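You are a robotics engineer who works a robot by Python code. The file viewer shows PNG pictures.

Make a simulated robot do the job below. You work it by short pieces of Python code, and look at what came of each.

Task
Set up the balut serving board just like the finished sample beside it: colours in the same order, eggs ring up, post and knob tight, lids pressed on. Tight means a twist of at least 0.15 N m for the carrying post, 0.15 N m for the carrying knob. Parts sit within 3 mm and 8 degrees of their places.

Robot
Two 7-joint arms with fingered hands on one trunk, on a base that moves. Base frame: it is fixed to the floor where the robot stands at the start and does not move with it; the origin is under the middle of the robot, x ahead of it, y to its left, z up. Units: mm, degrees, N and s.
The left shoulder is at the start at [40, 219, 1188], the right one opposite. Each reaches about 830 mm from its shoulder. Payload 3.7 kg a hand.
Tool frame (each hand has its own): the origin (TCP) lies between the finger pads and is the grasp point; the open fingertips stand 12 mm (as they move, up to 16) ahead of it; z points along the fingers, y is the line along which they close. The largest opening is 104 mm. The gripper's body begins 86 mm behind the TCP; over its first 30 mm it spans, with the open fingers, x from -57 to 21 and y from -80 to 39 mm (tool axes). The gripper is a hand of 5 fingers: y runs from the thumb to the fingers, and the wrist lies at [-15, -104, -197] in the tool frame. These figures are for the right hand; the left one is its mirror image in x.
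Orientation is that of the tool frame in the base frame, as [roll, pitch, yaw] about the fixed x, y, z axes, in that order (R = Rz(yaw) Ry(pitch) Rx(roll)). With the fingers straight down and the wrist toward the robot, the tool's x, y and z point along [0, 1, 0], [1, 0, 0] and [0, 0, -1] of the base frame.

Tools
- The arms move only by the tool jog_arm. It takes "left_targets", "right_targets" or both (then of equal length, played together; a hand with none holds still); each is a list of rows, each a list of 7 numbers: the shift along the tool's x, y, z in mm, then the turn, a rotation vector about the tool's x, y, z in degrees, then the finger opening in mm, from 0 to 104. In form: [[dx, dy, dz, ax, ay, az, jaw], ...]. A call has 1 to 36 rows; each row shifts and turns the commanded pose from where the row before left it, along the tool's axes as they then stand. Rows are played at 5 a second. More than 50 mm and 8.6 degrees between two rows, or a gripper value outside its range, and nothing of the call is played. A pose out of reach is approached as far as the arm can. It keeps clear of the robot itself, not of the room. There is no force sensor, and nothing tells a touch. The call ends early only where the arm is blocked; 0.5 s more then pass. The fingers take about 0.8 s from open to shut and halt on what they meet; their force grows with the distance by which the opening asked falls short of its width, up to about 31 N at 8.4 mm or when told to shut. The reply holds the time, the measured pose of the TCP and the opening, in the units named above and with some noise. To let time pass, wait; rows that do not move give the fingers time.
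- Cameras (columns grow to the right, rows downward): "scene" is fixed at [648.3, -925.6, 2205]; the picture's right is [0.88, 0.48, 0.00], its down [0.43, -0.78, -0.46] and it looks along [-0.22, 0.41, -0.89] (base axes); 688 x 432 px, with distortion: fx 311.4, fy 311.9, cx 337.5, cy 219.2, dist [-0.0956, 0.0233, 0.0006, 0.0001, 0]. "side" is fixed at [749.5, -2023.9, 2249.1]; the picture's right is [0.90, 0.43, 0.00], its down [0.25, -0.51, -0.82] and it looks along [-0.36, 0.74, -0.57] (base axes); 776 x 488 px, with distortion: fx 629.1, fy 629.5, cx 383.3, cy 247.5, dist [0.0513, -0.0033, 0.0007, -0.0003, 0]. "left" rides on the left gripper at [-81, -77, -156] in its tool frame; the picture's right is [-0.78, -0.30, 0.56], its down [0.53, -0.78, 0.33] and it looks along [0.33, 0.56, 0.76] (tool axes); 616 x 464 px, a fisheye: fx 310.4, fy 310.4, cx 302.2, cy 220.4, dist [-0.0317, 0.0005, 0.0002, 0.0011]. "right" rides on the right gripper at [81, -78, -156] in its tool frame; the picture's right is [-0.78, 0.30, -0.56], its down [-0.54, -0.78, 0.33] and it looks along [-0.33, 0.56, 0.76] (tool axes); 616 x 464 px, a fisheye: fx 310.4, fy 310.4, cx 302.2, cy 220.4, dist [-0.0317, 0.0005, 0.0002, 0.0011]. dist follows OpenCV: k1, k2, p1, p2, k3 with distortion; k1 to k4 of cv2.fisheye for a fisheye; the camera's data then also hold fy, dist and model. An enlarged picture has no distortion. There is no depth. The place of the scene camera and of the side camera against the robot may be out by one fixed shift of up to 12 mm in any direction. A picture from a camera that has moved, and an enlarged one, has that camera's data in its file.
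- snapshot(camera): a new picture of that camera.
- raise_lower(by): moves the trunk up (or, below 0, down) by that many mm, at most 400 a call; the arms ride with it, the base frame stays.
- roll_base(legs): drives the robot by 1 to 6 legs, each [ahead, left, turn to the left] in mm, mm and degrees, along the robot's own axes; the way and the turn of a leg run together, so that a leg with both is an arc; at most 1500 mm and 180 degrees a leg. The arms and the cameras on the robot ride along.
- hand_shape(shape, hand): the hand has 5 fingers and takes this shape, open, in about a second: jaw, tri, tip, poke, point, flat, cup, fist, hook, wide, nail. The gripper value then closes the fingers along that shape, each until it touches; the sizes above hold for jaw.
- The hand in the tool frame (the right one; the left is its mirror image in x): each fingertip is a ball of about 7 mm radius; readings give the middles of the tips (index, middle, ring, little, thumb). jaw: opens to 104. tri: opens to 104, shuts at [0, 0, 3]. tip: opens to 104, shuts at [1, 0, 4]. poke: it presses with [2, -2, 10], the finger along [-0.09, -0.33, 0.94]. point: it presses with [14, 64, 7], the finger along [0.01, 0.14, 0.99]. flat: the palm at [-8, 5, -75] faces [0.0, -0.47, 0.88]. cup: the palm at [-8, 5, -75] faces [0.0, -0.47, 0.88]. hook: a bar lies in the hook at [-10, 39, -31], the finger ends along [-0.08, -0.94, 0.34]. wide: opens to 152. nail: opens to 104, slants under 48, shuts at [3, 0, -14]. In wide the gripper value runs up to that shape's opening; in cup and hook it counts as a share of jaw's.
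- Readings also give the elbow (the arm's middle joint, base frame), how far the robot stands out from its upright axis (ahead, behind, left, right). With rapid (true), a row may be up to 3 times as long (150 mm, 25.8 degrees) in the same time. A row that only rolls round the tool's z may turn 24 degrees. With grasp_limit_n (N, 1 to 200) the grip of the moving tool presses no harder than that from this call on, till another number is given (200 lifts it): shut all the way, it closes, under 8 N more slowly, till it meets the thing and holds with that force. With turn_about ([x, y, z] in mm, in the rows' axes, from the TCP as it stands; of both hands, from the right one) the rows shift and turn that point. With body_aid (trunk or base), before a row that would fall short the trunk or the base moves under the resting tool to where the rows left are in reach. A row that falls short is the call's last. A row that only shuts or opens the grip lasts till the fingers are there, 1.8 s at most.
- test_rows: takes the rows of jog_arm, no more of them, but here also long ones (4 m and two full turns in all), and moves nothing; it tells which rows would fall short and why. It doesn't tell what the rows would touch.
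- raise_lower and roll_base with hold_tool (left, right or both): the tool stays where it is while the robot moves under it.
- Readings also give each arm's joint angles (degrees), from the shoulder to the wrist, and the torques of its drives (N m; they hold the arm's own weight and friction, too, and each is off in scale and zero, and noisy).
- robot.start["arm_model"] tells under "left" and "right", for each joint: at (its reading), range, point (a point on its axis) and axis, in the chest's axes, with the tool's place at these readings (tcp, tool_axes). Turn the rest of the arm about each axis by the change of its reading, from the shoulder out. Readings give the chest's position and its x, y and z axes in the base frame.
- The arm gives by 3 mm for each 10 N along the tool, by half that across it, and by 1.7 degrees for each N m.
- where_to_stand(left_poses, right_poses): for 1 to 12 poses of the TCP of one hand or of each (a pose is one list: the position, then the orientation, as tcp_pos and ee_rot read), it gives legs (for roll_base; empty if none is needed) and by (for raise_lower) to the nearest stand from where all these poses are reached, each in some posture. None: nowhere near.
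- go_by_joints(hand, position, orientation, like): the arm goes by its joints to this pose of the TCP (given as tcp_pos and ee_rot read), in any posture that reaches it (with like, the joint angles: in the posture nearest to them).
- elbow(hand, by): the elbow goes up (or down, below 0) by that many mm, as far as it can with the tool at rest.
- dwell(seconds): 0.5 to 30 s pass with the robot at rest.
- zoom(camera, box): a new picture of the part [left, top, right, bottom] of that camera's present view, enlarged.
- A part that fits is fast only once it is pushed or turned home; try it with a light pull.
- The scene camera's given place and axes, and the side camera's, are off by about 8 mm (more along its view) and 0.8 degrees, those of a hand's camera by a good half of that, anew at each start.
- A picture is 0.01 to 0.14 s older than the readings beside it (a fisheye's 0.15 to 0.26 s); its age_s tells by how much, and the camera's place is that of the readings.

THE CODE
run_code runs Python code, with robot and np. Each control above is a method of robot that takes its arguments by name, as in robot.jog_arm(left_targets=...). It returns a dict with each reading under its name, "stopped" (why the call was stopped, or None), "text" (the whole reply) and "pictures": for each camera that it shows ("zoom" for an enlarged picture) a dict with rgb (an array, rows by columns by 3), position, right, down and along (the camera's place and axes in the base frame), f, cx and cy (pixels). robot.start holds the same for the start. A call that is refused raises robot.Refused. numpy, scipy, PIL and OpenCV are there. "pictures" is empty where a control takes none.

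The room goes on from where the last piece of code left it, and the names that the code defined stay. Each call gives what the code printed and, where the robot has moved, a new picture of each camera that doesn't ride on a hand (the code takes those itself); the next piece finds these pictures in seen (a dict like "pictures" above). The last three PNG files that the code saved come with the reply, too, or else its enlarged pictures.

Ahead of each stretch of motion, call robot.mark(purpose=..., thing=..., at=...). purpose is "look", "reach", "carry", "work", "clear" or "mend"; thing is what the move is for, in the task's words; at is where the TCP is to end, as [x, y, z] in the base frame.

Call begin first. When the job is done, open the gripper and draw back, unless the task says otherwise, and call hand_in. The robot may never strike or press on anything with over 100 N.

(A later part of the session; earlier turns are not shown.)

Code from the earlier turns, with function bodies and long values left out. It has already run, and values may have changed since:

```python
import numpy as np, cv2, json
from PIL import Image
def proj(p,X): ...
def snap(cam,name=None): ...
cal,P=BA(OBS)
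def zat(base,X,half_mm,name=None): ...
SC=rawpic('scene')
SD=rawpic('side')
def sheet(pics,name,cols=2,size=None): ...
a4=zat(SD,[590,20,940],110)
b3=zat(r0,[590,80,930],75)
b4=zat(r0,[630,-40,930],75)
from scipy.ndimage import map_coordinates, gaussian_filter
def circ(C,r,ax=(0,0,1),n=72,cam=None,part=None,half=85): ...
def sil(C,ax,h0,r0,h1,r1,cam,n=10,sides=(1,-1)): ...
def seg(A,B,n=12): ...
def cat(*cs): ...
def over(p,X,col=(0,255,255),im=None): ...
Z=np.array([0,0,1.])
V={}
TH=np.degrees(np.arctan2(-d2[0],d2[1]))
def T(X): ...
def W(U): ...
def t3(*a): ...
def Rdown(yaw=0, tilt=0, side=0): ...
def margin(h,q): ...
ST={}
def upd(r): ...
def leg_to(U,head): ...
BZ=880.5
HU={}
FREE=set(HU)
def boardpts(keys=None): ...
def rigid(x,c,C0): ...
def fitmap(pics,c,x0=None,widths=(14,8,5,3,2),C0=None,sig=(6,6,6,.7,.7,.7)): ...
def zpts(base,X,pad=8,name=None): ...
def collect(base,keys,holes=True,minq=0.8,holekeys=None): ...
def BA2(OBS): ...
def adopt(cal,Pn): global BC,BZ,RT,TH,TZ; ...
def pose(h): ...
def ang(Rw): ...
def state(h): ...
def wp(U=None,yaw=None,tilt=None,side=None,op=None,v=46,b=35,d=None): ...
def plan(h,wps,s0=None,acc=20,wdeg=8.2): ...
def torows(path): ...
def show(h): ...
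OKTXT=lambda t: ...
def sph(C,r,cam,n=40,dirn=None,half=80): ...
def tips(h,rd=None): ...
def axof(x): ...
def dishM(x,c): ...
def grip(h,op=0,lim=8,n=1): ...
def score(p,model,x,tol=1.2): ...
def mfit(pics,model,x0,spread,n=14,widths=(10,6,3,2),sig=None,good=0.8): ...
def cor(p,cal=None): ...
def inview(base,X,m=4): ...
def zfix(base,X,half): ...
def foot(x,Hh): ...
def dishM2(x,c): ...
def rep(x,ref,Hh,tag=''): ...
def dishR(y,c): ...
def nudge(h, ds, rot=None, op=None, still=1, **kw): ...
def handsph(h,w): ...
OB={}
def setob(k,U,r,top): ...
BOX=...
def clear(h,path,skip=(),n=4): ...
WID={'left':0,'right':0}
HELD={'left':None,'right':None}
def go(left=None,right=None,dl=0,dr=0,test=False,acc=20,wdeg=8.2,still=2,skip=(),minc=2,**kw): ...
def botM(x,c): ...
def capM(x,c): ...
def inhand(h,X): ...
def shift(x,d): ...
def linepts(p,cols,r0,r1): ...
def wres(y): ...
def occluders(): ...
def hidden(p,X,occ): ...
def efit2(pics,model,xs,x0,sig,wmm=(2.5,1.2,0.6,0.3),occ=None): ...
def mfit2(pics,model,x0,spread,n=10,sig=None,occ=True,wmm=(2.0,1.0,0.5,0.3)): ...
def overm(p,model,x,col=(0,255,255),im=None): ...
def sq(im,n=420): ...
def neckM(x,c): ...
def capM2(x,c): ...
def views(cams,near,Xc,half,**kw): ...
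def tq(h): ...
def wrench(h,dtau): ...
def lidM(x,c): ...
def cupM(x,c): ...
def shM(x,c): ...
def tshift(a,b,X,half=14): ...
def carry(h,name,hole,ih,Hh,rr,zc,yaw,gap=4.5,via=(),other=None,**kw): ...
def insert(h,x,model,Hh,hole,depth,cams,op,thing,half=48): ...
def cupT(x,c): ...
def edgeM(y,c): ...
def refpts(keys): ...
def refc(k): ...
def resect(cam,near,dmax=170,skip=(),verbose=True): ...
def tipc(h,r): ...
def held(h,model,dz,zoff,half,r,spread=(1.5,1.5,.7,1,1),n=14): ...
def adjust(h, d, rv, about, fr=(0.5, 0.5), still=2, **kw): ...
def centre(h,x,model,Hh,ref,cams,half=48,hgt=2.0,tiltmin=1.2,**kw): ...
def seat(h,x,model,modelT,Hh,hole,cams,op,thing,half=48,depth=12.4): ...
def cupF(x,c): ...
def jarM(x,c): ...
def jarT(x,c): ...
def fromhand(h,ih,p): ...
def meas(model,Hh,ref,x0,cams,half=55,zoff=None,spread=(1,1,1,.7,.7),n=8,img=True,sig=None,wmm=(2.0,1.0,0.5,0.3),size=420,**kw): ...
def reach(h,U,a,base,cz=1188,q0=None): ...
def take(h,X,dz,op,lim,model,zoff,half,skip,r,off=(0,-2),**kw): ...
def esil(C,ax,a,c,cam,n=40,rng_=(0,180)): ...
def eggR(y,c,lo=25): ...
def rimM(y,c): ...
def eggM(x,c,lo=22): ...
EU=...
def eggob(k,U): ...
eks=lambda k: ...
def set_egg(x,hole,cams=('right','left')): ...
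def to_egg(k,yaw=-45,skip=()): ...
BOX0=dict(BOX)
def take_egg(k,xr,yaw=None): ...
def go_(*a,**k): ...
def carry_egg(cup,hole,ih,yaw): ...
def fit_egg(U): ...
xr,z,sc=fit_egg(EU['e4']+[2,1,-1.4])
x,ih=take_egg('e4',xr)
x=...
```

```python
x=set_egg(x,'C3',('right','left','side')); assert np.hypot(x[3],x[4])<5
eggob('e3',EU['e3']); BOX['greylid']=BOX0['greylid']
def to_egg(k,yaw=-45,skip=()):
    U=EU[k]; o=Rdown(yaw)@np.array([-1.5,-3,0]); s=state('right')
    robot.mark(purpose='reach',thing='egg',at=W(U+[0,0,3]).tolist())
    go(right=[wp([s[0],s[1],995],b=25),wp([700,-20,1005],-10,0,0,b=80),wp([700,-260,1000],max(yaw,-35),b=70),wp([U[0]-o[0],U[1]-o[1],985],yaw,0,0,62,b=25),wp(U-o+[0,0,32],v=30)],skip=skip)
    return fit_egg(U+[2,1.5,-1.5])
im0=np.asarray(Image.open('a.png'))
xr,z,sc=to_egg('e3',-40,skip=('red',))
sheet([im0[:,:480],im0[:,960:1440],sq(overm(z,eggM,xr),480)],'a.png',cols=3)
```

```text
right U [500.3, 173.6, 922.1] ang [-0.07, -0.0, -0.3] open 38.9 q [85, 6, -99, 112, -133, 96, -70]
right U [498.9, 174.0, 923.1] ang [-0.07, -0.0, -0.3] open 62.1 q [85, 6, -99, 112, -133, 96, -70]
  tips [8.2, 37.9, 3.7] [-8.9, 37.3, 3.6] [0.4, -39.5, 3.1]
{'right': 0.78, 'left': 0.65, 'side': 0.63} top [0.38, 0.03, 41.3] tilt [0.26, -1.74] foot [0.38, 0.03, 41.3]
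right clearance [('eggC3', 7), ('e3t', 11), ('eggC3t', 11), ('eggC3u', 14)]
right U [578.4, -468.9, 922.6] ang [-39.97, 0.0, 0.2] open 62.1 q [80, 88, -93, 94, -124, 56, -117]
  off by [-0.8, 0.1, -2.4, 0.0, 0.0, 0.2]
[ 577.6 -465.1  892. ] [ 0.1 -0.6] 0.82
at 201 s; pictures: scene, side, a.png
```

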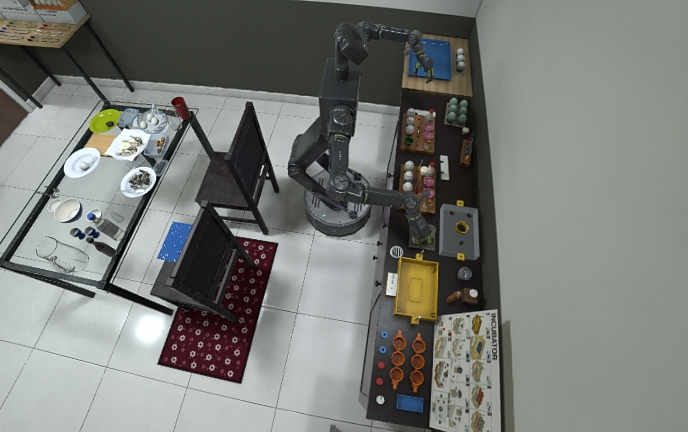

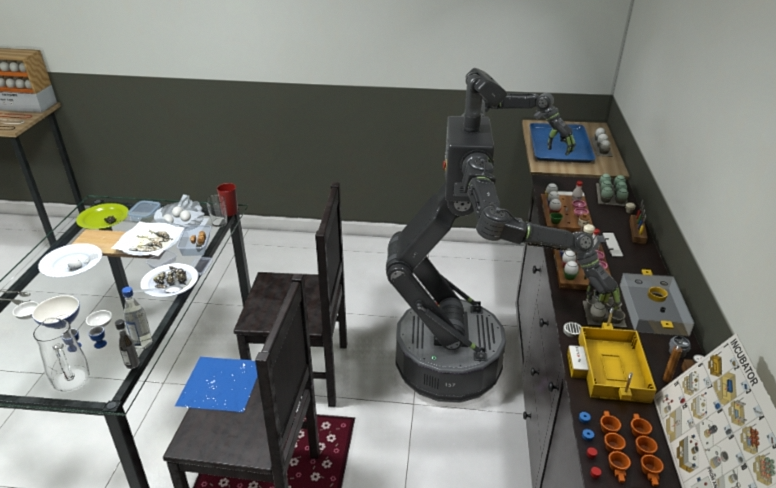

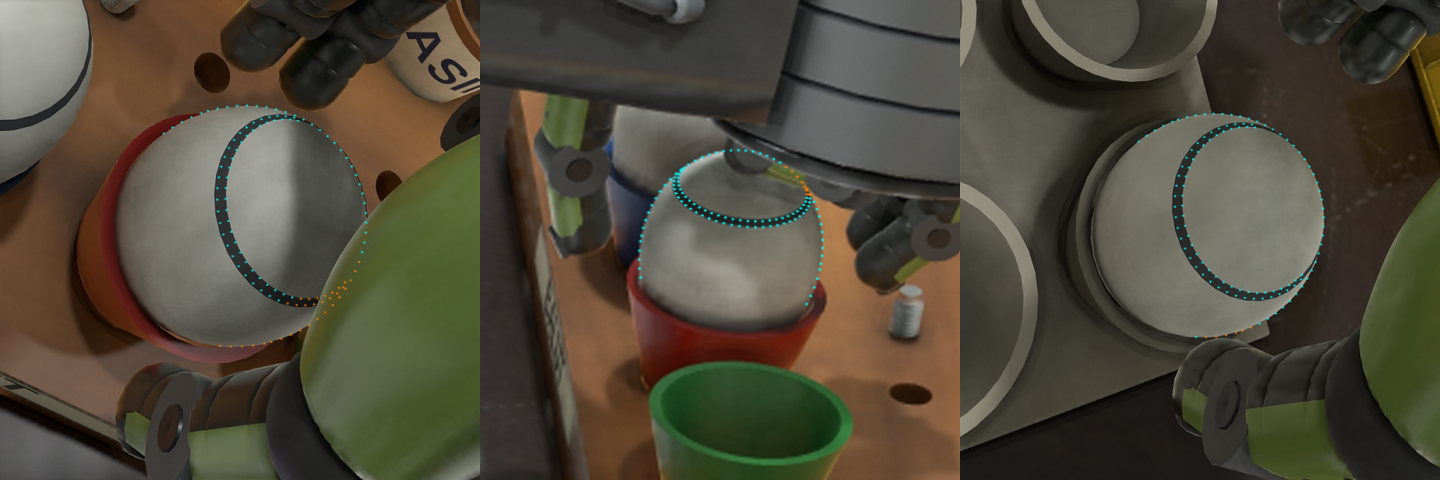

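```python
x,ih=take_egg('e3',xr)
assert ST['right_opening']>35 and abs(ih[2]-3.5)<3
WID['right']=46; HELD['right']=(20,36); ref=HU['C4']; s=state('right'); tgt=ref+[0,0,41.5+13]-Rdown(0)@ih
robot.mark(purpose='carry',thing='egg',at=W(tgt-[0,0,13]).tolist())
go(right=[wp([s[0],s[1],995],v=32,b=30),wp([700,-270,1005],-30,b=70),wp([700,-20,1010],-8,b=70),wp([tgt[0],tgt[1],998],0,0,0,b=25),wp(tgt,v=22)],skip=('green',),acc=16)
s=state('right'); X0=W(s[:3]+Rdown(*s[3:6])@ih)
x,vs=meas(eggM,0,ref,np.r_[X0,0,0],['right','left','side'],45,zoff=0,spread=(1.3,1.3,1.3,1.5,1.5),n=24,size=420)
```

```text
right U [580.9, -465.6, 895.8] ang [-39.97, -0.1, 0.1] open 56.8 q [77, 86, -94, 93, -127, 52, -114]
right U [580.9, -465.8, 896.3] ang [-39.97, -0.1, 0.1] open 39.0 q [77, 86, -94, 93, -127, 52, -114]
  tips [9.8, 24.3, 3.6] [-8.9, 27.8, 3.8] [0.5, -29.3, 2.7]
in hand [-4.2 -3.2  2.9] tilt [ 1.1 -1.8] 0.81 tips [-4.6 -0.8 28.9]
right U [503.1, 107.8, 935.2] ang [-0.17, 0.3, 0.0] open 38.2 q [85, 19, -98, 123, -135, 96, -72]
  off by [1.1, 0.0, -1.2, -0.2, 0.3, 0.0]
  right fix [-0.18, -0.35, -0.23, 0.08, 0.03, -0.01] [0.08, 0.08, 0.23] ['S2', 'S3', 'S4', 'f0', 'f1', 'f2', 'k0', 'k1', 'r0']
  left fix [-2.0, -1.56, -0.34, 0.02, -0.07, -0.13] [0.15, 0.18, 0.26] ['S2', 'S3', 'S4', 'f1', 'f2', 'k0', 'k1', 'r1', 'r2']
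{'right': 0.84, 'left': 0.58, 'side': 0.33} top [2.44, -0.1, 52.28] tilt [0.68, -1.34] foot [2.44, -0.1, 52.28]
at 209 s; pictures: scene, side, a.png
```

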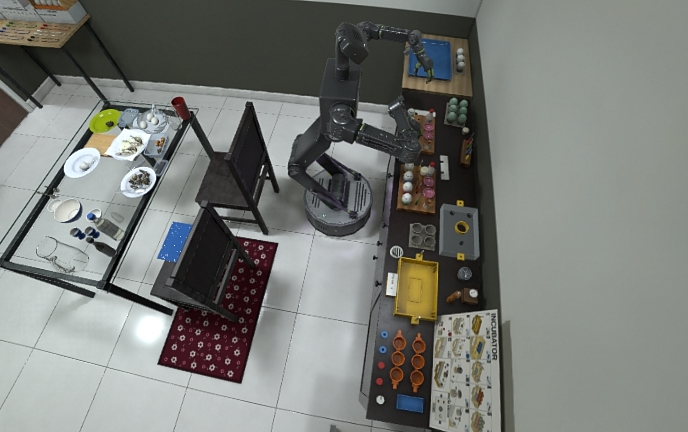

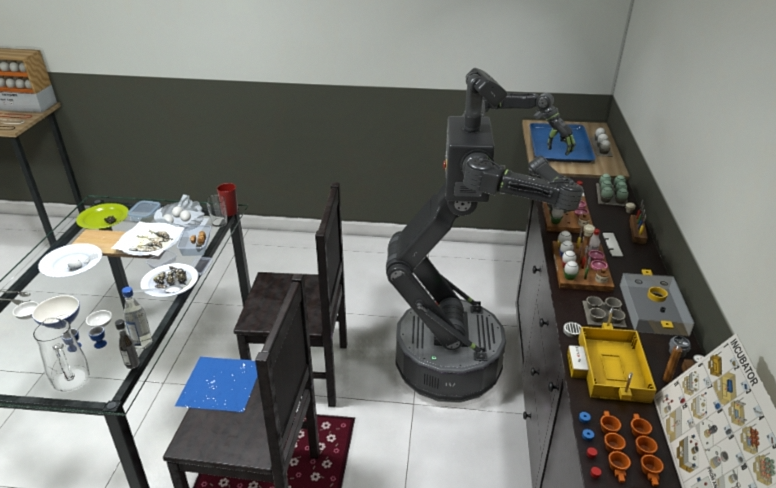

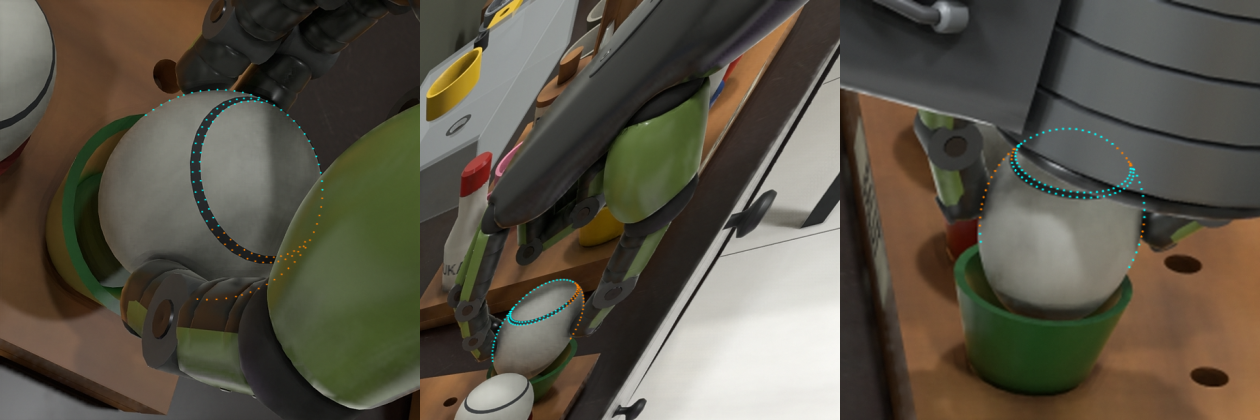

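```python
x=set_egg(x,'C4',('right','side'))
SU={k:T(P[k+'_hole']) for k in'ybgr'}; print(SU)
for base in [(112,30,2.5),(112,0,2.5),(112,40,-3),(112,20,-3),(112,60,-6)]:
    out=[]
    for nm,U,yaw in [(k,SU[k]+[0,0,z],-6) for k in'yr' for z in(78,170)]+[('S1',HU['S1']+[0,0,85],0),('S4',HU['S4']+[0,0,85],0),('S3',HU['S3']+[0,0,170],0)]:
        q,e=reach('left',U,[yaw],base,q0=np.array([62,28,-61,90,36,-78,50.])); out.append(f"{nm} {margin('left',q)} e{e:.0f} el{q[3]:.0f}")
    print(base,' | '.join(out))
bl=snap('left'); q1=zat(bl,W(SU['r']+[0,0,48]),60); q2=zat(SD,W([826,104,925]),60); q3=zat(SC,W([826,104,925]),70)
sheet([q1,q2],'b.png')
```

```text
right U [502.6, 106.3, 926.1] ang [-0.17, 0.3, 0.0] open 37.4 q [84, 18, -99, 123, -136, 96, -72]
right U [502.6, 106.1, 926.4] ang [-0.17, 0.3, 0.0] open 63.9 q [84, 18, -99, 123, -136, 96, -72]
  tips [7.9, 37.4, 3.7] [-9.0, 37.9, 3.7] [0.2, -39.2, 3.4]
  right fix [0.21, 1.51, -1.29, -0.01, 0.03, -0.03] [0.1, 0.09, 0.23] ['S2', 'S3', 'S4', 'f0', 'f1', 'f2', 'k0', 'k1', 'r1']
{'right': 0.74, 'side': 0.52} top [0.3, -0.46, 41.06] tilt [0.38, -0.22] foot [0.3, -0.46, 41.06]
{'y': array([819.8,  45.1, 879.5]), 'b': array([823.9,  85.2, 880.4]), 'g': array([828.3, 124.7, 880.8]), 'r': array([832.9, 164.1, 880.7])}
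(112, 30, 2.5) y (14, 2) e0 el24 | y (13, 2) e0 el21 | r (27, 2) e0 el35 | r (26, 2) e0 el33 | S1 (18, 4) e0 el125 | S4 (19, 6) e0 el121 | S3 (18, 6) e0 el125
(112, 0, 2.5) y (20, 2) e0 el32 | y (19, 2) e0 el31 | r (32, 2) e0 el36 | r (29, 2) e0 el35 | S1 (20, 4) e0 el124 | S4 (20, 4) e0 el123 | S3 (18, 4) e0 el126
(112, 40, -3) y (25, 2) e0 el40 | y (22, 2) e0 el39 | r (39, 2) e0 el48 | r (36, 2) e0 el47 | S1 (13, 4) e0 el130 | S4 (19, 4) e0 el125 | S3 (15, 4) e0 el129
(112, 20, -3) y (28, 2) e0 el44 | y (25, 2) e0 el42 | r (41, 2) e0 el49 | r (38, 2) e0 el48 | S1 (14, 4) e0 el129 | S4 (17, 4) e0 el126 | S3 (14, 4) e0 el130
(112, 60, -6) y (27, 2) e0 el43 | y (25, 2) e0 el42 | r (42, 2) e0 el52 | r (37, 6) e0 el51 | S1 (10, 4) e0 el133 | S4 (18, 4) e0 el125 | S3 (14, 4) e0 el130
at 212 s; pictures: scene, side, a.png, b.png
```

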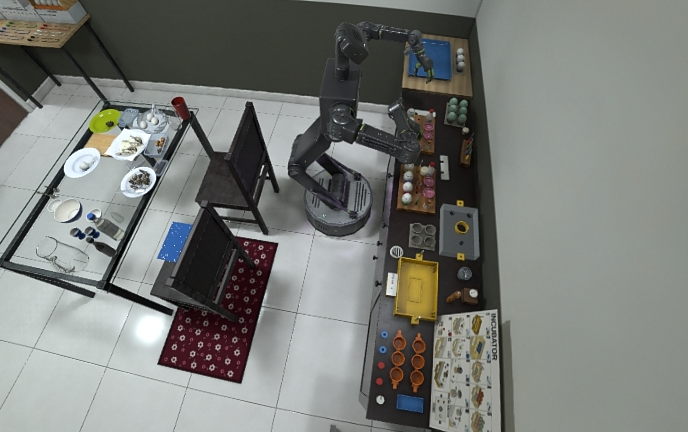

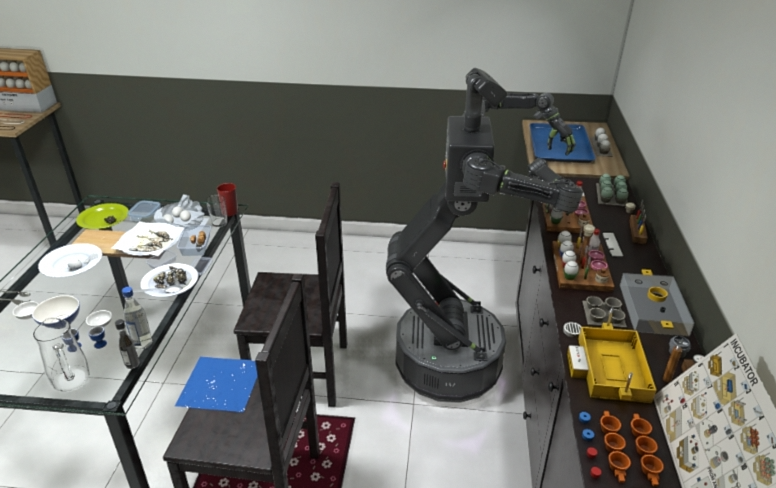

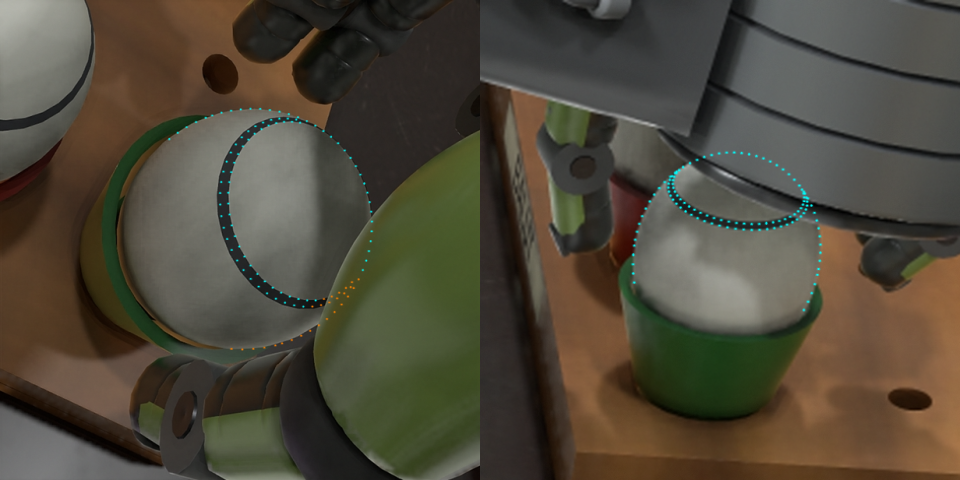

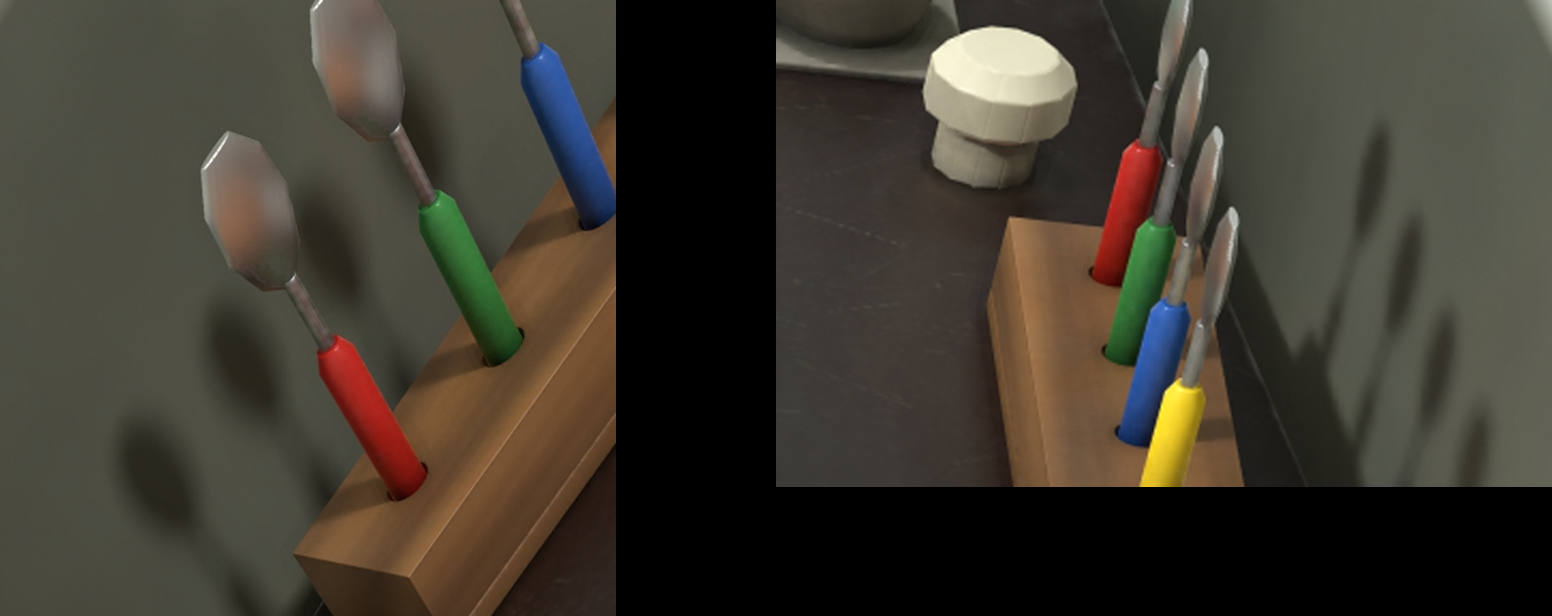

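```python
def rect(p,U,yaw,z0=-5,z1=105,hw=20,s=6):
    a=np.arange(hw,-hw,-1/s); z=np.arange(z1,z0,-1/s); A,Zz=np.meshgrid(a,z); e=np.array([-np.sin(np.radians(yaw)),np.cos(np.radians(yaw)),0])
    X=W(U+A.reshape(-1,1)*e+Zz.reshape(-1,1)*Z); uv=proj(cor(p),X); im=np.asarray(p['rgb']).astype(np.float32)
    o=np.stack([map_coordinates(im[...,c],[uv[:,1],uv[:,0]],order=1) for c in range(3)],-1).reshape(A.shape+(3,)).astype(np.uint8).copy()
    for t in range(0,z1,10): y=int((z1-t)*s); cv2.line(o,(0,y),(12,y),(255,255,0)); cv2.putText(o,str(t),(14,y+4),0,0.35,(255,255,0))
    for t in(-10,0,10): cv2.line(o,(int((hw-t)*s),0),(int((hw-t)*s),12),(255,255,0))
    return o
Yh=np.r_[SU['y'][:2],880.4]; Rh=np.r_[SU['r'][:2],880.4]
sheet([rect(V['spoons'][2],Yh,-6),rect(V['spoons'][3],Yh,-6),rect(q1,Rh,-6),rect(b3,np.array([563.2,-77.7,BZ]),0),rect(b4,np.array([563.2,-274.6,BZ]),0),rect(q2,Yh,84),rect(a4,np.array([563.2,-77.7,BZ]),90)],'a.png',cols=7)
```

```text
at 212 s; pictures: a.png
```

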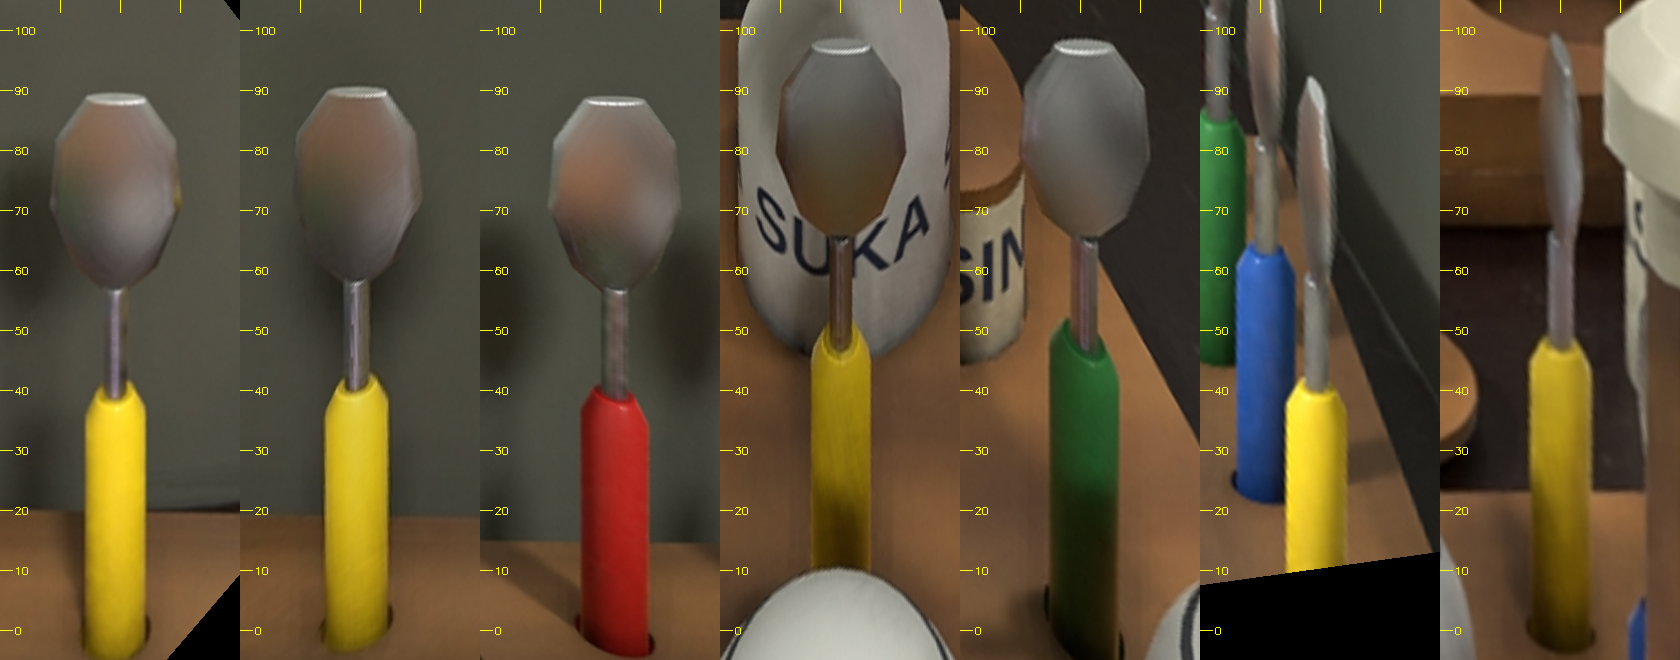

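```python
BOWL=[(0,4.8),(-8.3,9.6),(-17.2,10.7),(-27.5,6.8),(-32.3,2.2)]; SL=110.2
def spoonM(x,c,low=-86,bottom=False,bowl=True):
    C=np.array(x[:3]); ax=axof(x); ax=ax/np.linalg.norm(ax); a=np.radians(x[5]+TH); e=np.array([-np.sin(a),np.cos(a),0]); e-=ax*(e@ax); e/=np.linalg.norm(e); cs=[]
    if bowl:
        for sg in(1,-1):
            for (h0,w0),(h1,w1) in zip(BOWL[:-1],BOWL[1:]): cs.append(seg(C+ax*h0+sg*e*w0,C+ax*h1+sg*e*w1,5))
        cs.append(seg(C+e*4.5+ax*0.4,C-e*4.5+ax*0.4,6))
    cs.append(sil(C,ax,-47,2.1,-34,2.1,c,n=6)); cs.append(sil(C,ax,low,4.85,-54,4.85,c,n=18)); cs.append(circ(C-49.7*ax,2.9,ax,n=24,cam=c,part='near',half=60))
    if bottom: cs.append(circ(C-SB[0]*ax,SB[1],ax,n=36,cam=c,part='near',half=75))
    return cat(*cs)
SB=[110.2,4.4]
ps=[V['spoons'][1],V['spoons'][0],V['spoons'][2],V['spoons'][3]]; SP={}
for k in'ybgr':
    xs,sc,Q=mfit2(ps if k in'yb' else [ps[0],ps[1],ps[3],q1],spoonM,np.r_[W([SU[k][0]-.5,SU[k][1],970.2]),0,0,-6],[.7,.7,.5,.5,.5,2],n=8,occ=False); SP[k]=xs; print(k,T(xs[:3]),T([xs[3],xs[4],0]),xs[5],Q)
    setob('sp_'+k,T(xs[:3]),4,970.5); setob('sp_'+k+'a',T(xs[:3])+[0,7,0],4,965); setob('sp_'+k+'b',T(xs[:3])-[0,7,0],4,965)
sks=lambda k:('sp_'+k,'sp_'+k+'a','sp_'+k+'b')
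BOX['greylid']=BOX0['greylid']
robot.mark(purpose='reach',thing='yellow spoon',at=W(T(SP['y'][:3])-[0,0,12]).tolist())
s=state('right')
go(right=[wp([s[0],s[1],1000],b=25),wp([705,-30,1030],-8,b=80),wp([742,-340,1040],-12,0,0,46)],skip=('green',),still=0)
r=upd(robot.roll_base(legs=[leg_to((112,10),0.3)])); show('left'); show('right')
U=T(SP['y'][:3])
go(left=[wp([U[0]-5,U[1]+10,1030],-6,0,0,30,b=30),wp(U+[0,0,22],v=25)])
b=snap('left'); z=zat(b,SP['y'][:3]-[0,0,42],55); xs,sc,Q=mfit2([z],spoonM,SP['y'],[1.5,1.5,1,.3,.3,1],n=14); print(T(xs[:3]),xs[3:],sc)
sheet([overm(z,spoonM,xs)],'a.png',cols=1)
```

```text
y [819.5  45.7 970.7] [ 0.2 -0.1  0. ] -1.8633415532586932 [0.57, 0.46, 0.58, 0.65]
b [824.2  85.2 970.3] [ 0.  -0.3  0. ] -1.6440451576504247 [0.45, 0.62, 0.57, 0.38]
g [827.2 123.5 971.7] [-1.2 -0.8  0. ] -7.987950333180282 [0.44, 0.53, 0.59, 0.21]
r [832.7 163.7 971.2] [1.3 0.5 0. ] -7.557763856127509 [0.43, 0.56, 0.42, 0.38]
right clearance [('eggC4', 3), ('eggC4t', 7), ('eggC4u', 14), ('board', 36)]
right U [741.0, -338.2, 1038.2] ang [-12.07, -0.1, 0.0] open 47.1 q [92, 60, -85, 70, -108, 64, -152]
  off by [-1.0, 1.8, -1.8, -0.1, -0.1, 0.0]
left U [552.5, 382.1, 1020.5] ang [-32.17, -0.0, 0.3] open 69.2 q [51, 84, -43, 108, 95, -62, -11]
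right U [726.0, -448.5, 1037.0] ang [-14.37, -0.3, 0.1] open 47.1 q [92, 60, -85, 70, -108, 64, -152]
left U [820.4, 47.5, 994.6] ang [-5.87, -0.0, -0.1] open 29.9 q [80, 2, -60, 41, 43, -68, 30]
  off by [0.9, 1.8, 1.9, 0.1, -0.0, -0.1]
[818.9  45.2 972.3] [ 0.2  0.4 -3.8] 0.81
at 222 s; pictures: scene, side, a.png
```

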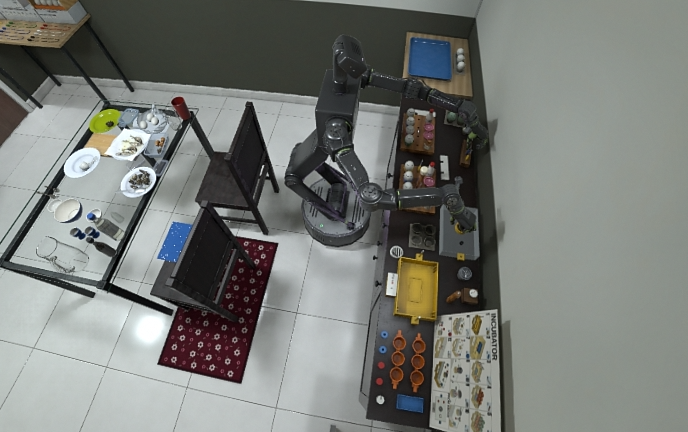

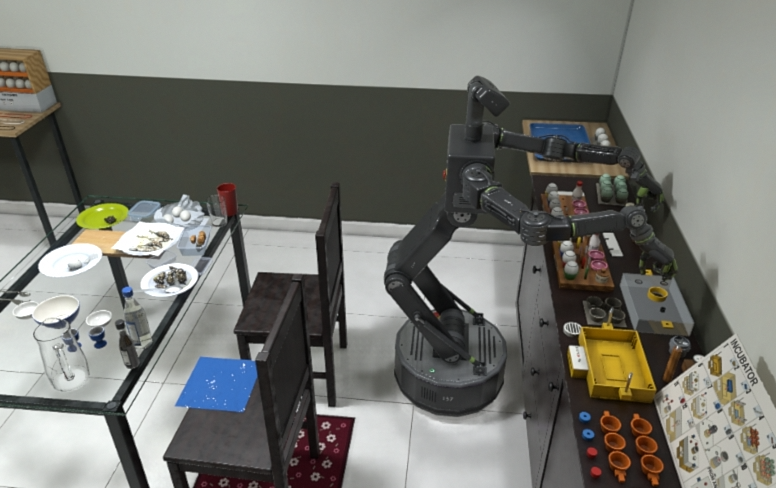

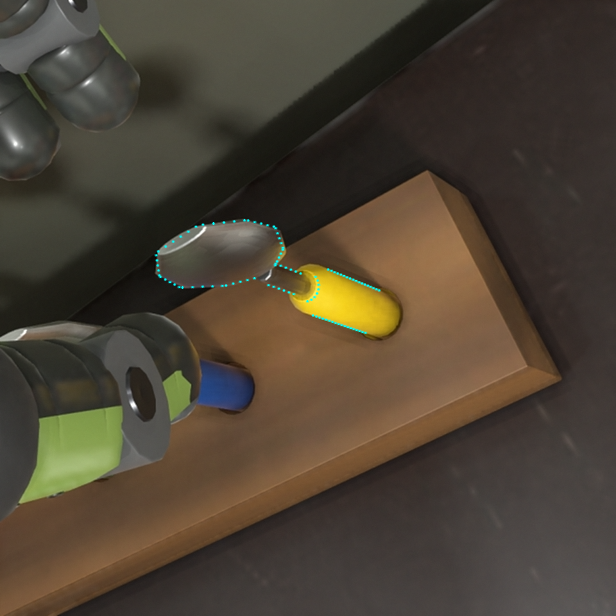

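```python
def take_spoon(k,xs,yaw=-5):
    U=T(xs[:3]); U=U+np.array([0.4,0.4,-1])*np.clip(U[2]-970.5,-2,2)*0.5; o=Rdown(yaw)@np.array([0.8,-1.0,0])
    go(left=[wp(U-o+[0,0,-11.5],yaw,0,0,op=22,v=16)],still=0,skip=sks(k)); grip('left',0,7,n=2)
    b=snap('left'); s=state('left'); X0=W(s[:3]+o+[0,0,11.5]); z=zat(b,X0-[0,0,45],52)
    x,sc,Q=mfit2([z],spoonM,np.r_[X0,0,0,yaw],[1.2,1.2,.8,1,1,1.5],n=16); ih=inhand('left',x[:3]); print('in hand',ih,T([x[3],x[4],0]),x[5],sc)
    zd=zat(SD,X0-[0,0,35],50); sheet([sq(overm(z,spoonM,x),500),sq(overm(zd,spoonM,x),500)],'a.png',cols=2)
    for j in sks(k): OB.pop(j)
    return x,ih
x,ih=take_spoon('y',xs)
```

```text
left U [819.5, 44.0, 959.4] ang [-5.07, -0.1, -0.0] open 21.8 q [77, 1, -61, 40, 41, -65, 32]
  off by [-0.7, -0.7, -0.5, -0.1, -0.1, -0.0]
left U [819.5, 44.1, 959.7] ang [-5.07, -0.1, -0.0] open 0.3 q [77, 1, -61, 40, 41, -65, 32]
  tips [-8.9, 4.3, 4.6] [8.2, 7.7, 2.5] [0.5, -7.8, 3.4]
in hand [ -1.5  -2.5 -12.6] [-2.4 -0.7  0. ] -7.7226033469973805 0.85
at 224 s; pictures: scene, side, a.png
```

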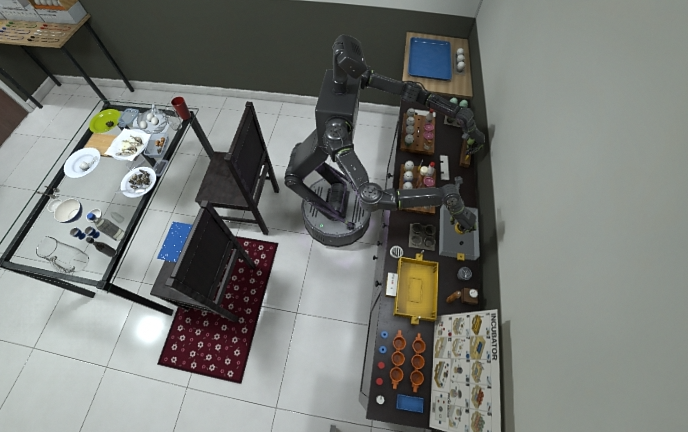

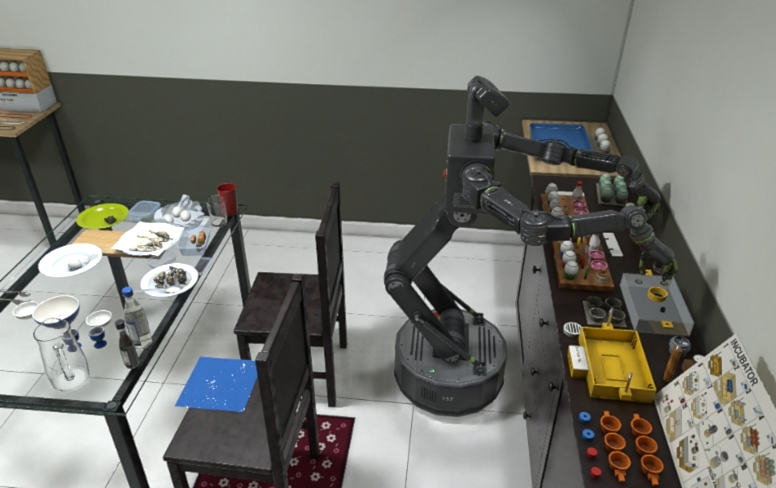

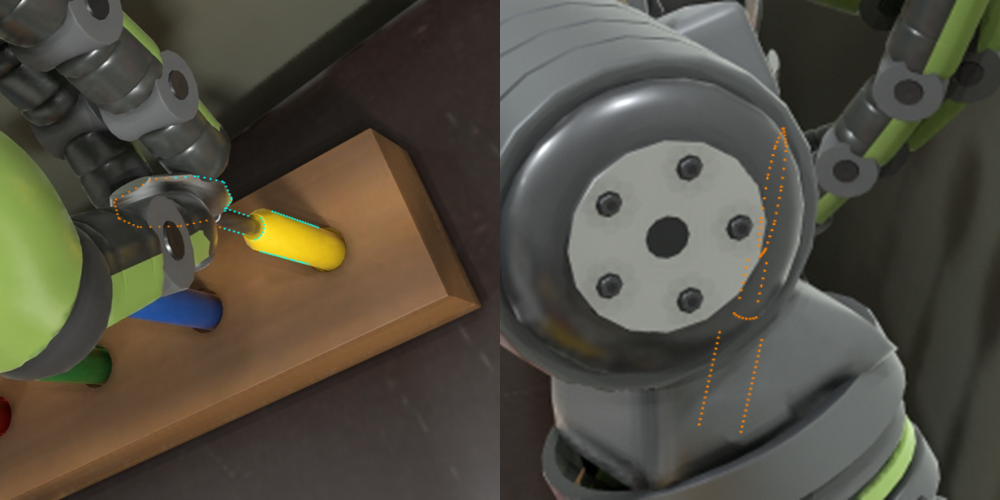

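```python
def carry_spoon(hole,ih,name,zc=1075,gap=12,yaw=2):
    WID['left']=4; HELD['left']=(5,SL+ih[2]); ref=HU[hole]; s=state('left'); tgt=ref+[0,0,SL+gap]-Rdown(yaw)@ih
    robot.mark(purpose='carry',thing=name+' spoon',at=W(tgt-[0,0,gap+12]).tolist())
    go(left=[wp(d=[0,0,26],v=14,b=4),wp([s[0],s[1],zc],v=36,b=35),wp([tgt[0],tgt[1],zc-5],yaw,0,0,b=30),wp(tgt,v=22)],skip=('rack',),acc=16)
    s=state('left'); X0=W(s[:3]+Rdown(*s[3:6])@ih); return np.r_[X0,0,0,yaw-2]
x0=carry_spoon('S1',ih,'yellow'); print(ST['left_fingertips'])
vs=views(['left','side','scene'],HU['S1'],x0[:3]-[0,0,62],68,verbose=False)
sheet([overm(p,spoonM,x0) for p in vs[:2]],'a.png',cols=2); sheet([overm(vs[2],spoonM,x0)],'b.png',cols=1)
```

```text
left U [554.8, 303.9, 989.5] ang [1.73, -0.0, -0.1] open 0.0 q [51, 70, -46, 126, 54, -79, 52]
  off by [-0.3, 1.4, 0.9, -0.3, -0.0, -0.1]
[[-8.9, 4.3, 4.6], [8.2, 7.7, 2.5], [25.6, -4.8, -64.6], [37.1, -5.4, -70.3], [0.5, -7.8, 3.4]]
at 229 s; pictures: scene, side, a.png, b.png
```

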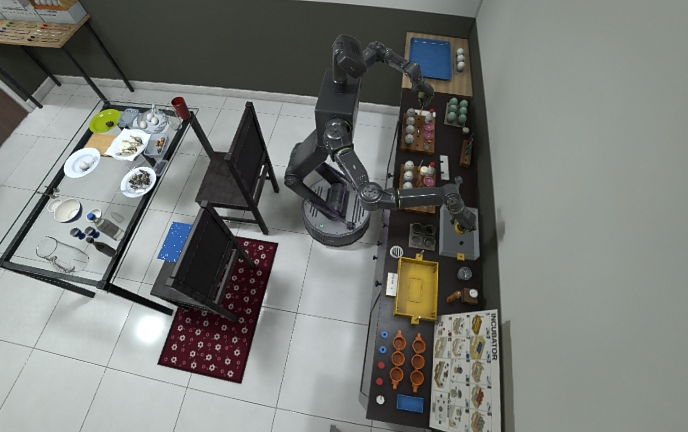

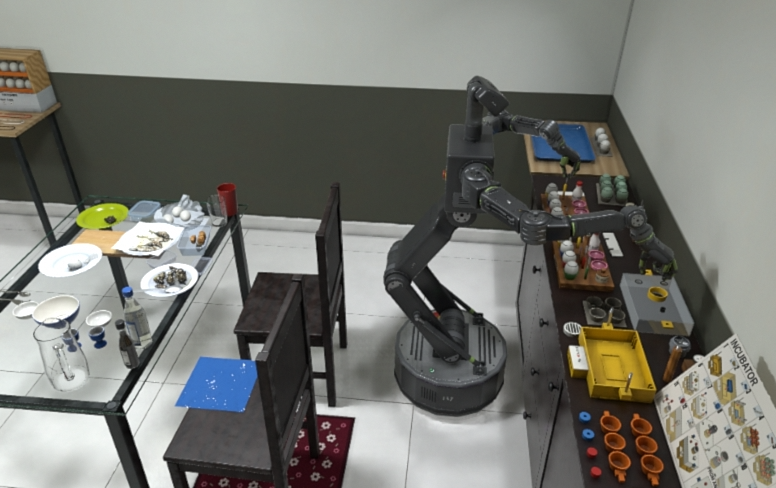

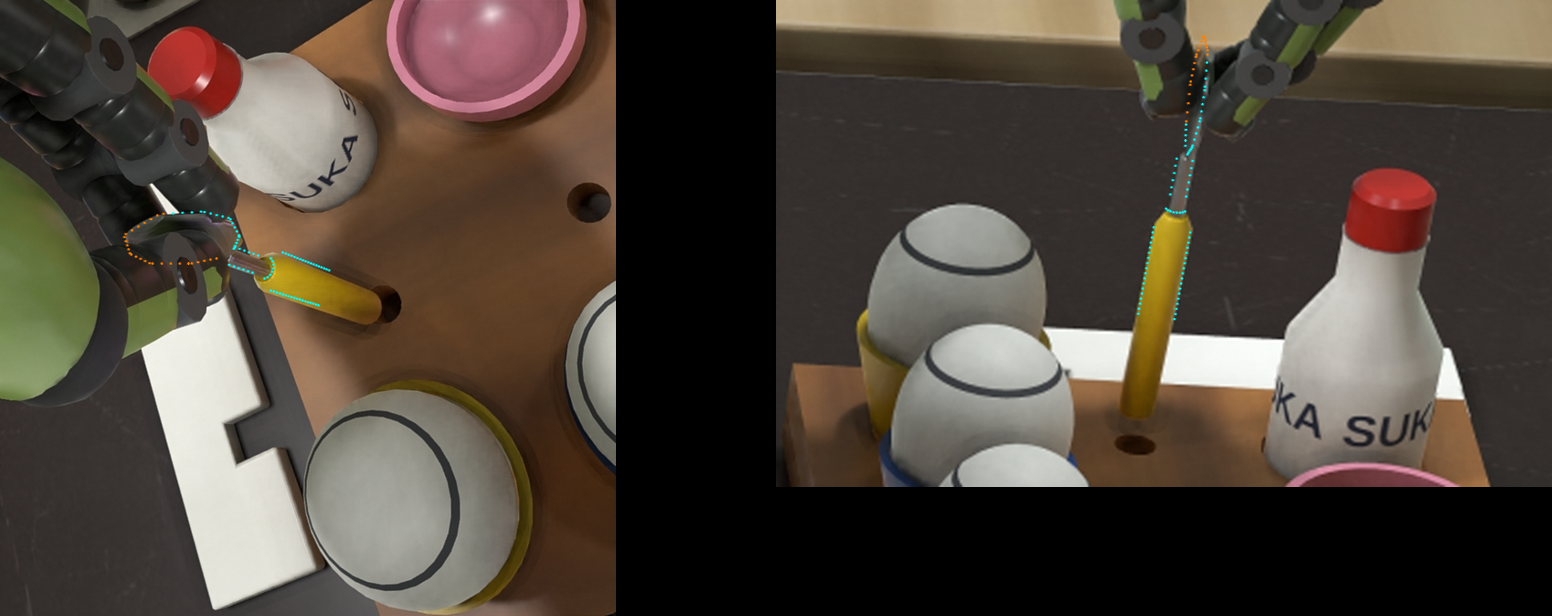

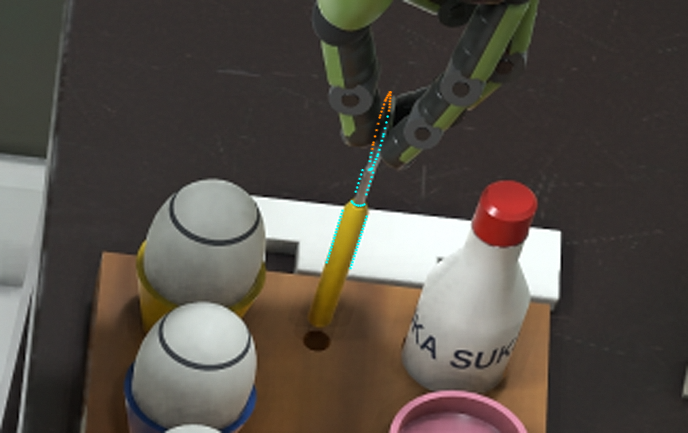

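```python
x,sc,Q=mfit2(vs,lambda x,c:spoonM(x,c,low=-104),x0,[1.2,1.2,1.2,1,1,2],n=16); rep(x[:5],HU['S1'],SL,str(Q)); print(x[5])
def spB(y,c):
    SB[:]=y[6:8]; return spoonM(y[:6],c,low=-104,bottom=True)
y,sc,Q=mfit2(vs,spB,np.r_[x,110,4.2],[.3,.3,.5,.2,.2,1,1.2,.4],n=14); SB[:]=y[6:8]; rep(y[:5],HU['S1'],y[6],str(Q)); print(y[5:])
def spoonF(x,c): return spoonM(x,c,low=-104,bottom=True)
Xb=W(HU['S1']+[0,0,10]); vb=[zfix(dict(snap('left'),fix=vs[0]['fix']),Xb,20),zfix(dict(SD,fix=vs[1]['fix']),Xb,20)]
sheet([sq(over(p,circ(W(HU['S1']),5.4)[0],(255,255,255),overm(p,spoonF,y[:6])),560) for p in vb],'a.png',cols=2)
```

```text
[0.7, 0.67, 0.7] top [1.57, 3.07, 120.5] tilt [1.36, -0.02] foot [-1.04, 3.12, 10.33]
-10.211725132960403
[0.62, 0.71, 0.7] top [1.56, 3.08, 120.49] tilt [1.32, -0.05] foot [-1.01, 3.18, 8.82]
[-10.3 111.7   3.9]
at 229 s; pictures: a.png
```

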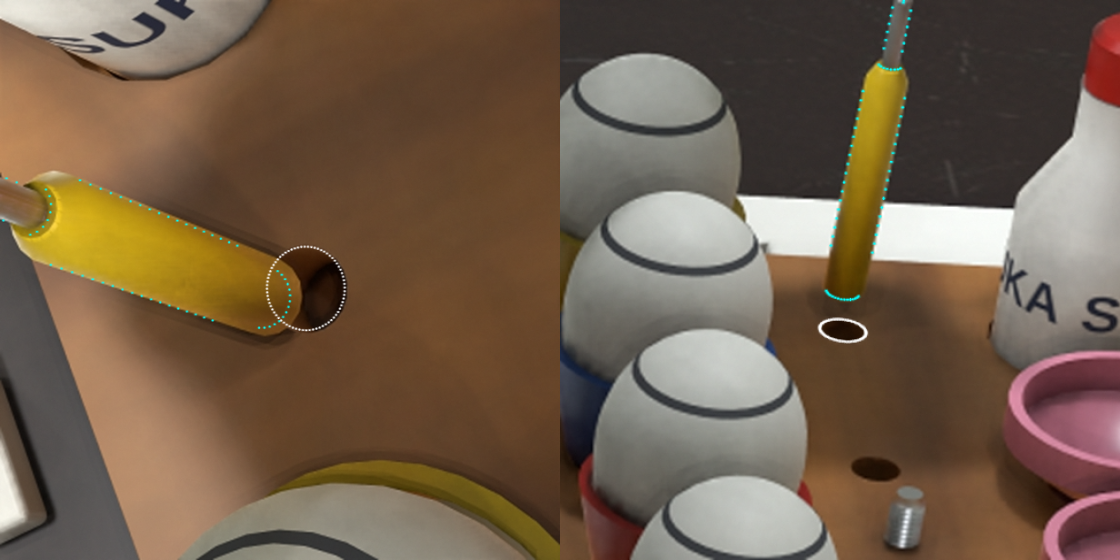

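```python
def spoonM(x,c,low=-86,bottom=False,bowl=True):
    C=np.array(x[:3]); ax=axof(x); ax=ax/np.linalg.norm(ax); a=np.radians(x[5]+TH); e=np.array([-np.sin(a),np.cos(a),0]); e-=ax*(e@ax); e/=np.linalg.norm(e); cs=[]
    if bowl:
        for sg in(1,-1):
            for (h0,w0),(h1,w1) in zip(BOWL[:-1],BOWL[1:]): cs.append(seg(C+ax*h0+sg*e*w0,C+ax*h1+sg*e*w1,3))
        cs.append(seg(C+e*4.5+ax*0.4,C-e*4.5+ax*0.4,4))
    cs.append(sil(C,ax,-47,2.1,-34,2.1,c,n=6)); cs.append(sil(C,ax,low,HRAD,-54,HRAD,c,n=18)); cs.append(circ(C-49.7*ax,2.9,ax,n=24,cam=c,part='near',half=60))
    if bottom: cs.append(circ(C-SB[0]*ax,SB[1],ax,n=48,cam=c,part='near',half=80))
    return cat(*cs)
def spB(y,c):
    global HRAD
    SB[:]=y[6:8]; HRAD=y[8]; return spoonM(y[:6],c,low=-110,bottom=True)
y,sc,Q=mfit2(vs+vb[:1],spB,np.r_[x,111,4.8,4.9],[.6,.6,.6,.4,.4,1,1.2,.2,.05],n=24); spB(y,vs[0]['position']); rep(y[:5],HU['S1'],y[6],str(Q)); print(np.round(y[5:],2))
def spoonF(x,c): return spoonM(x,c,low=-109,bottom=True)
sheet([sq(over(p,circ(W(HU['S1']),5.4)[0],(255,255,255),overm(p,spoonF,y[:6])),560) for p in vb+vs[:1]],'a.png',cols=3)
```

```text
[0.83, 0.69, 0.51, 0.69] top [1.85, 3.71, 120.49] tilt [1.7, 0.75] foot [-1.43, 2.27, 9.98]
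[-10.4 110.6   5.    5. ]
at 229 s; pictures: a.png
```

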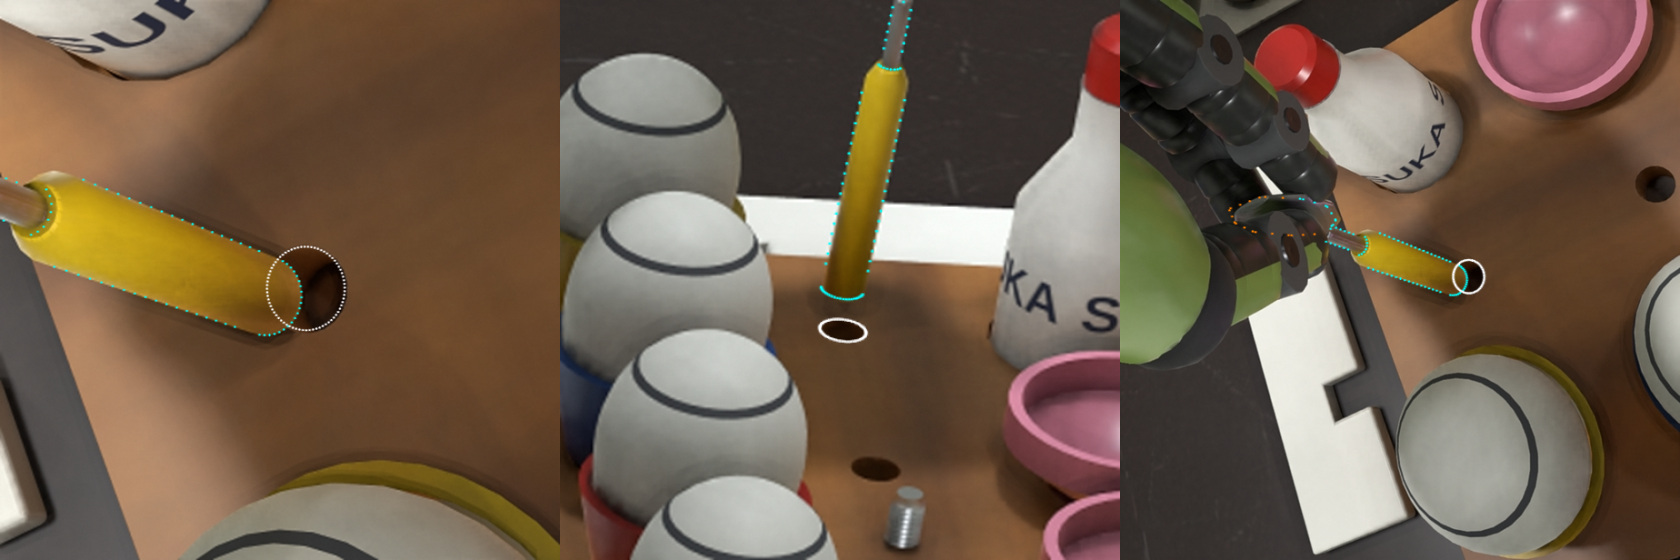

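```python
SL=110.6; SB[:]=[110.6,4.85]; HRAD=4.95
def localfix(p,keys):
    c=refpts(keys); x0,C0=p['fix']; q=dict(p)
    x,sc,Q=mfit2([p],lambda y,cm:rigid(np.r_[y,0,0,0],c,C0),np.zeros(3),[.15,.15,.15],n=3,sig=[.5,.5,.5],wmm=(1,.6,.4))
    if sc>0.35 and np.abs(x).max()<1.2: p['fix']=(x0+np.r_[x,0,0,0],C0)
    return np.round(x,2).tolist(),sc
def meas_spoon(hole,x0,spread=(.8,.8,.8,.6,.6,2),n=16,bottom=True,cams=('left','side','scene'),low=-109):
    ref=HU[hole]; vs=views(cams,ref,np.array(x0[:3])-[0,0,62],68,verbose=False); near=[k for k in FREE if k[0]=='S' and np.linalg.norm(HU[k]-ref)<70]
    fx=[localfix(p,near) for p in vs if p['cam'] in('side','scene')] if near else None
    zb=zfix(dict(snap('left'),fix=vs[0]['fix']),W(ref+[0,0,12]),20)
    m=lambda x,c:spoonM(x,c,low=low,bottom=bottom)
    x,sc,Q=mfit2(vs+[zb],m,x0,list(spread),n=n); rep(x[:5],ref,SL,str(Q)); print('  yaw',round(x[5],1),'local',fx)
    sheet([sq(over(p,circ(W(ref),5.4,n=30)[0],(255,255,255),overm(p,m,x)),480) for p in [zb]+vs[1:]],'a.png',cols=3); return x
def centre_spoon(hole,x,hgt=2.5,dyaw=True):
    ref=HU[hole]; F=foot(x[:5],SL); f=F-ref; t=T([x[3],x[4],0]); rv=np.array([t[1],-t[0],0])*(np.linalg.norm(t)>0.8); rv[2]=-x[5]*(abs(x[5])>3 and dyaw)
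    n=max(2,int(np.ceil(np.linalg.norm(rv)/4.5))); d=np.array([-f[0],-f[1],hgt-f[2]]); adjust('left',d,rv,F-state('left')[:3],fr=[1/n]*n)
    x1=np.r_[W(ref+[0,0,hgt+SL]),0,0,x[5]+rv[2]] if np.any(rv[:2]) else np.r_[x[:3]+W(d),x[3:5],x[5]+rv[2]]
    return meas_spoon(hole,x1)
x=centre_spoon('S1',y[:6])
```

```text
left U [553.7, 300.0, 980.9] ang [12.31, 2.0, 0.5] open 0.0 q [52, 67, -50, 130, 46, -87, 66]
[0.75, 0.57, 0.45, 0.85] top [-0.94, -1.02, 113.66] tilt [-0.46, -0.25] foot [-0.06, -0.54, 3.06]
  yaw 8.3 local [([-0.0, 0.01, 0.02], 0.42), ([-0.0, 0.13, 0.14], 0.35)]
at 230 s; pictures: scene, side, a.png
```

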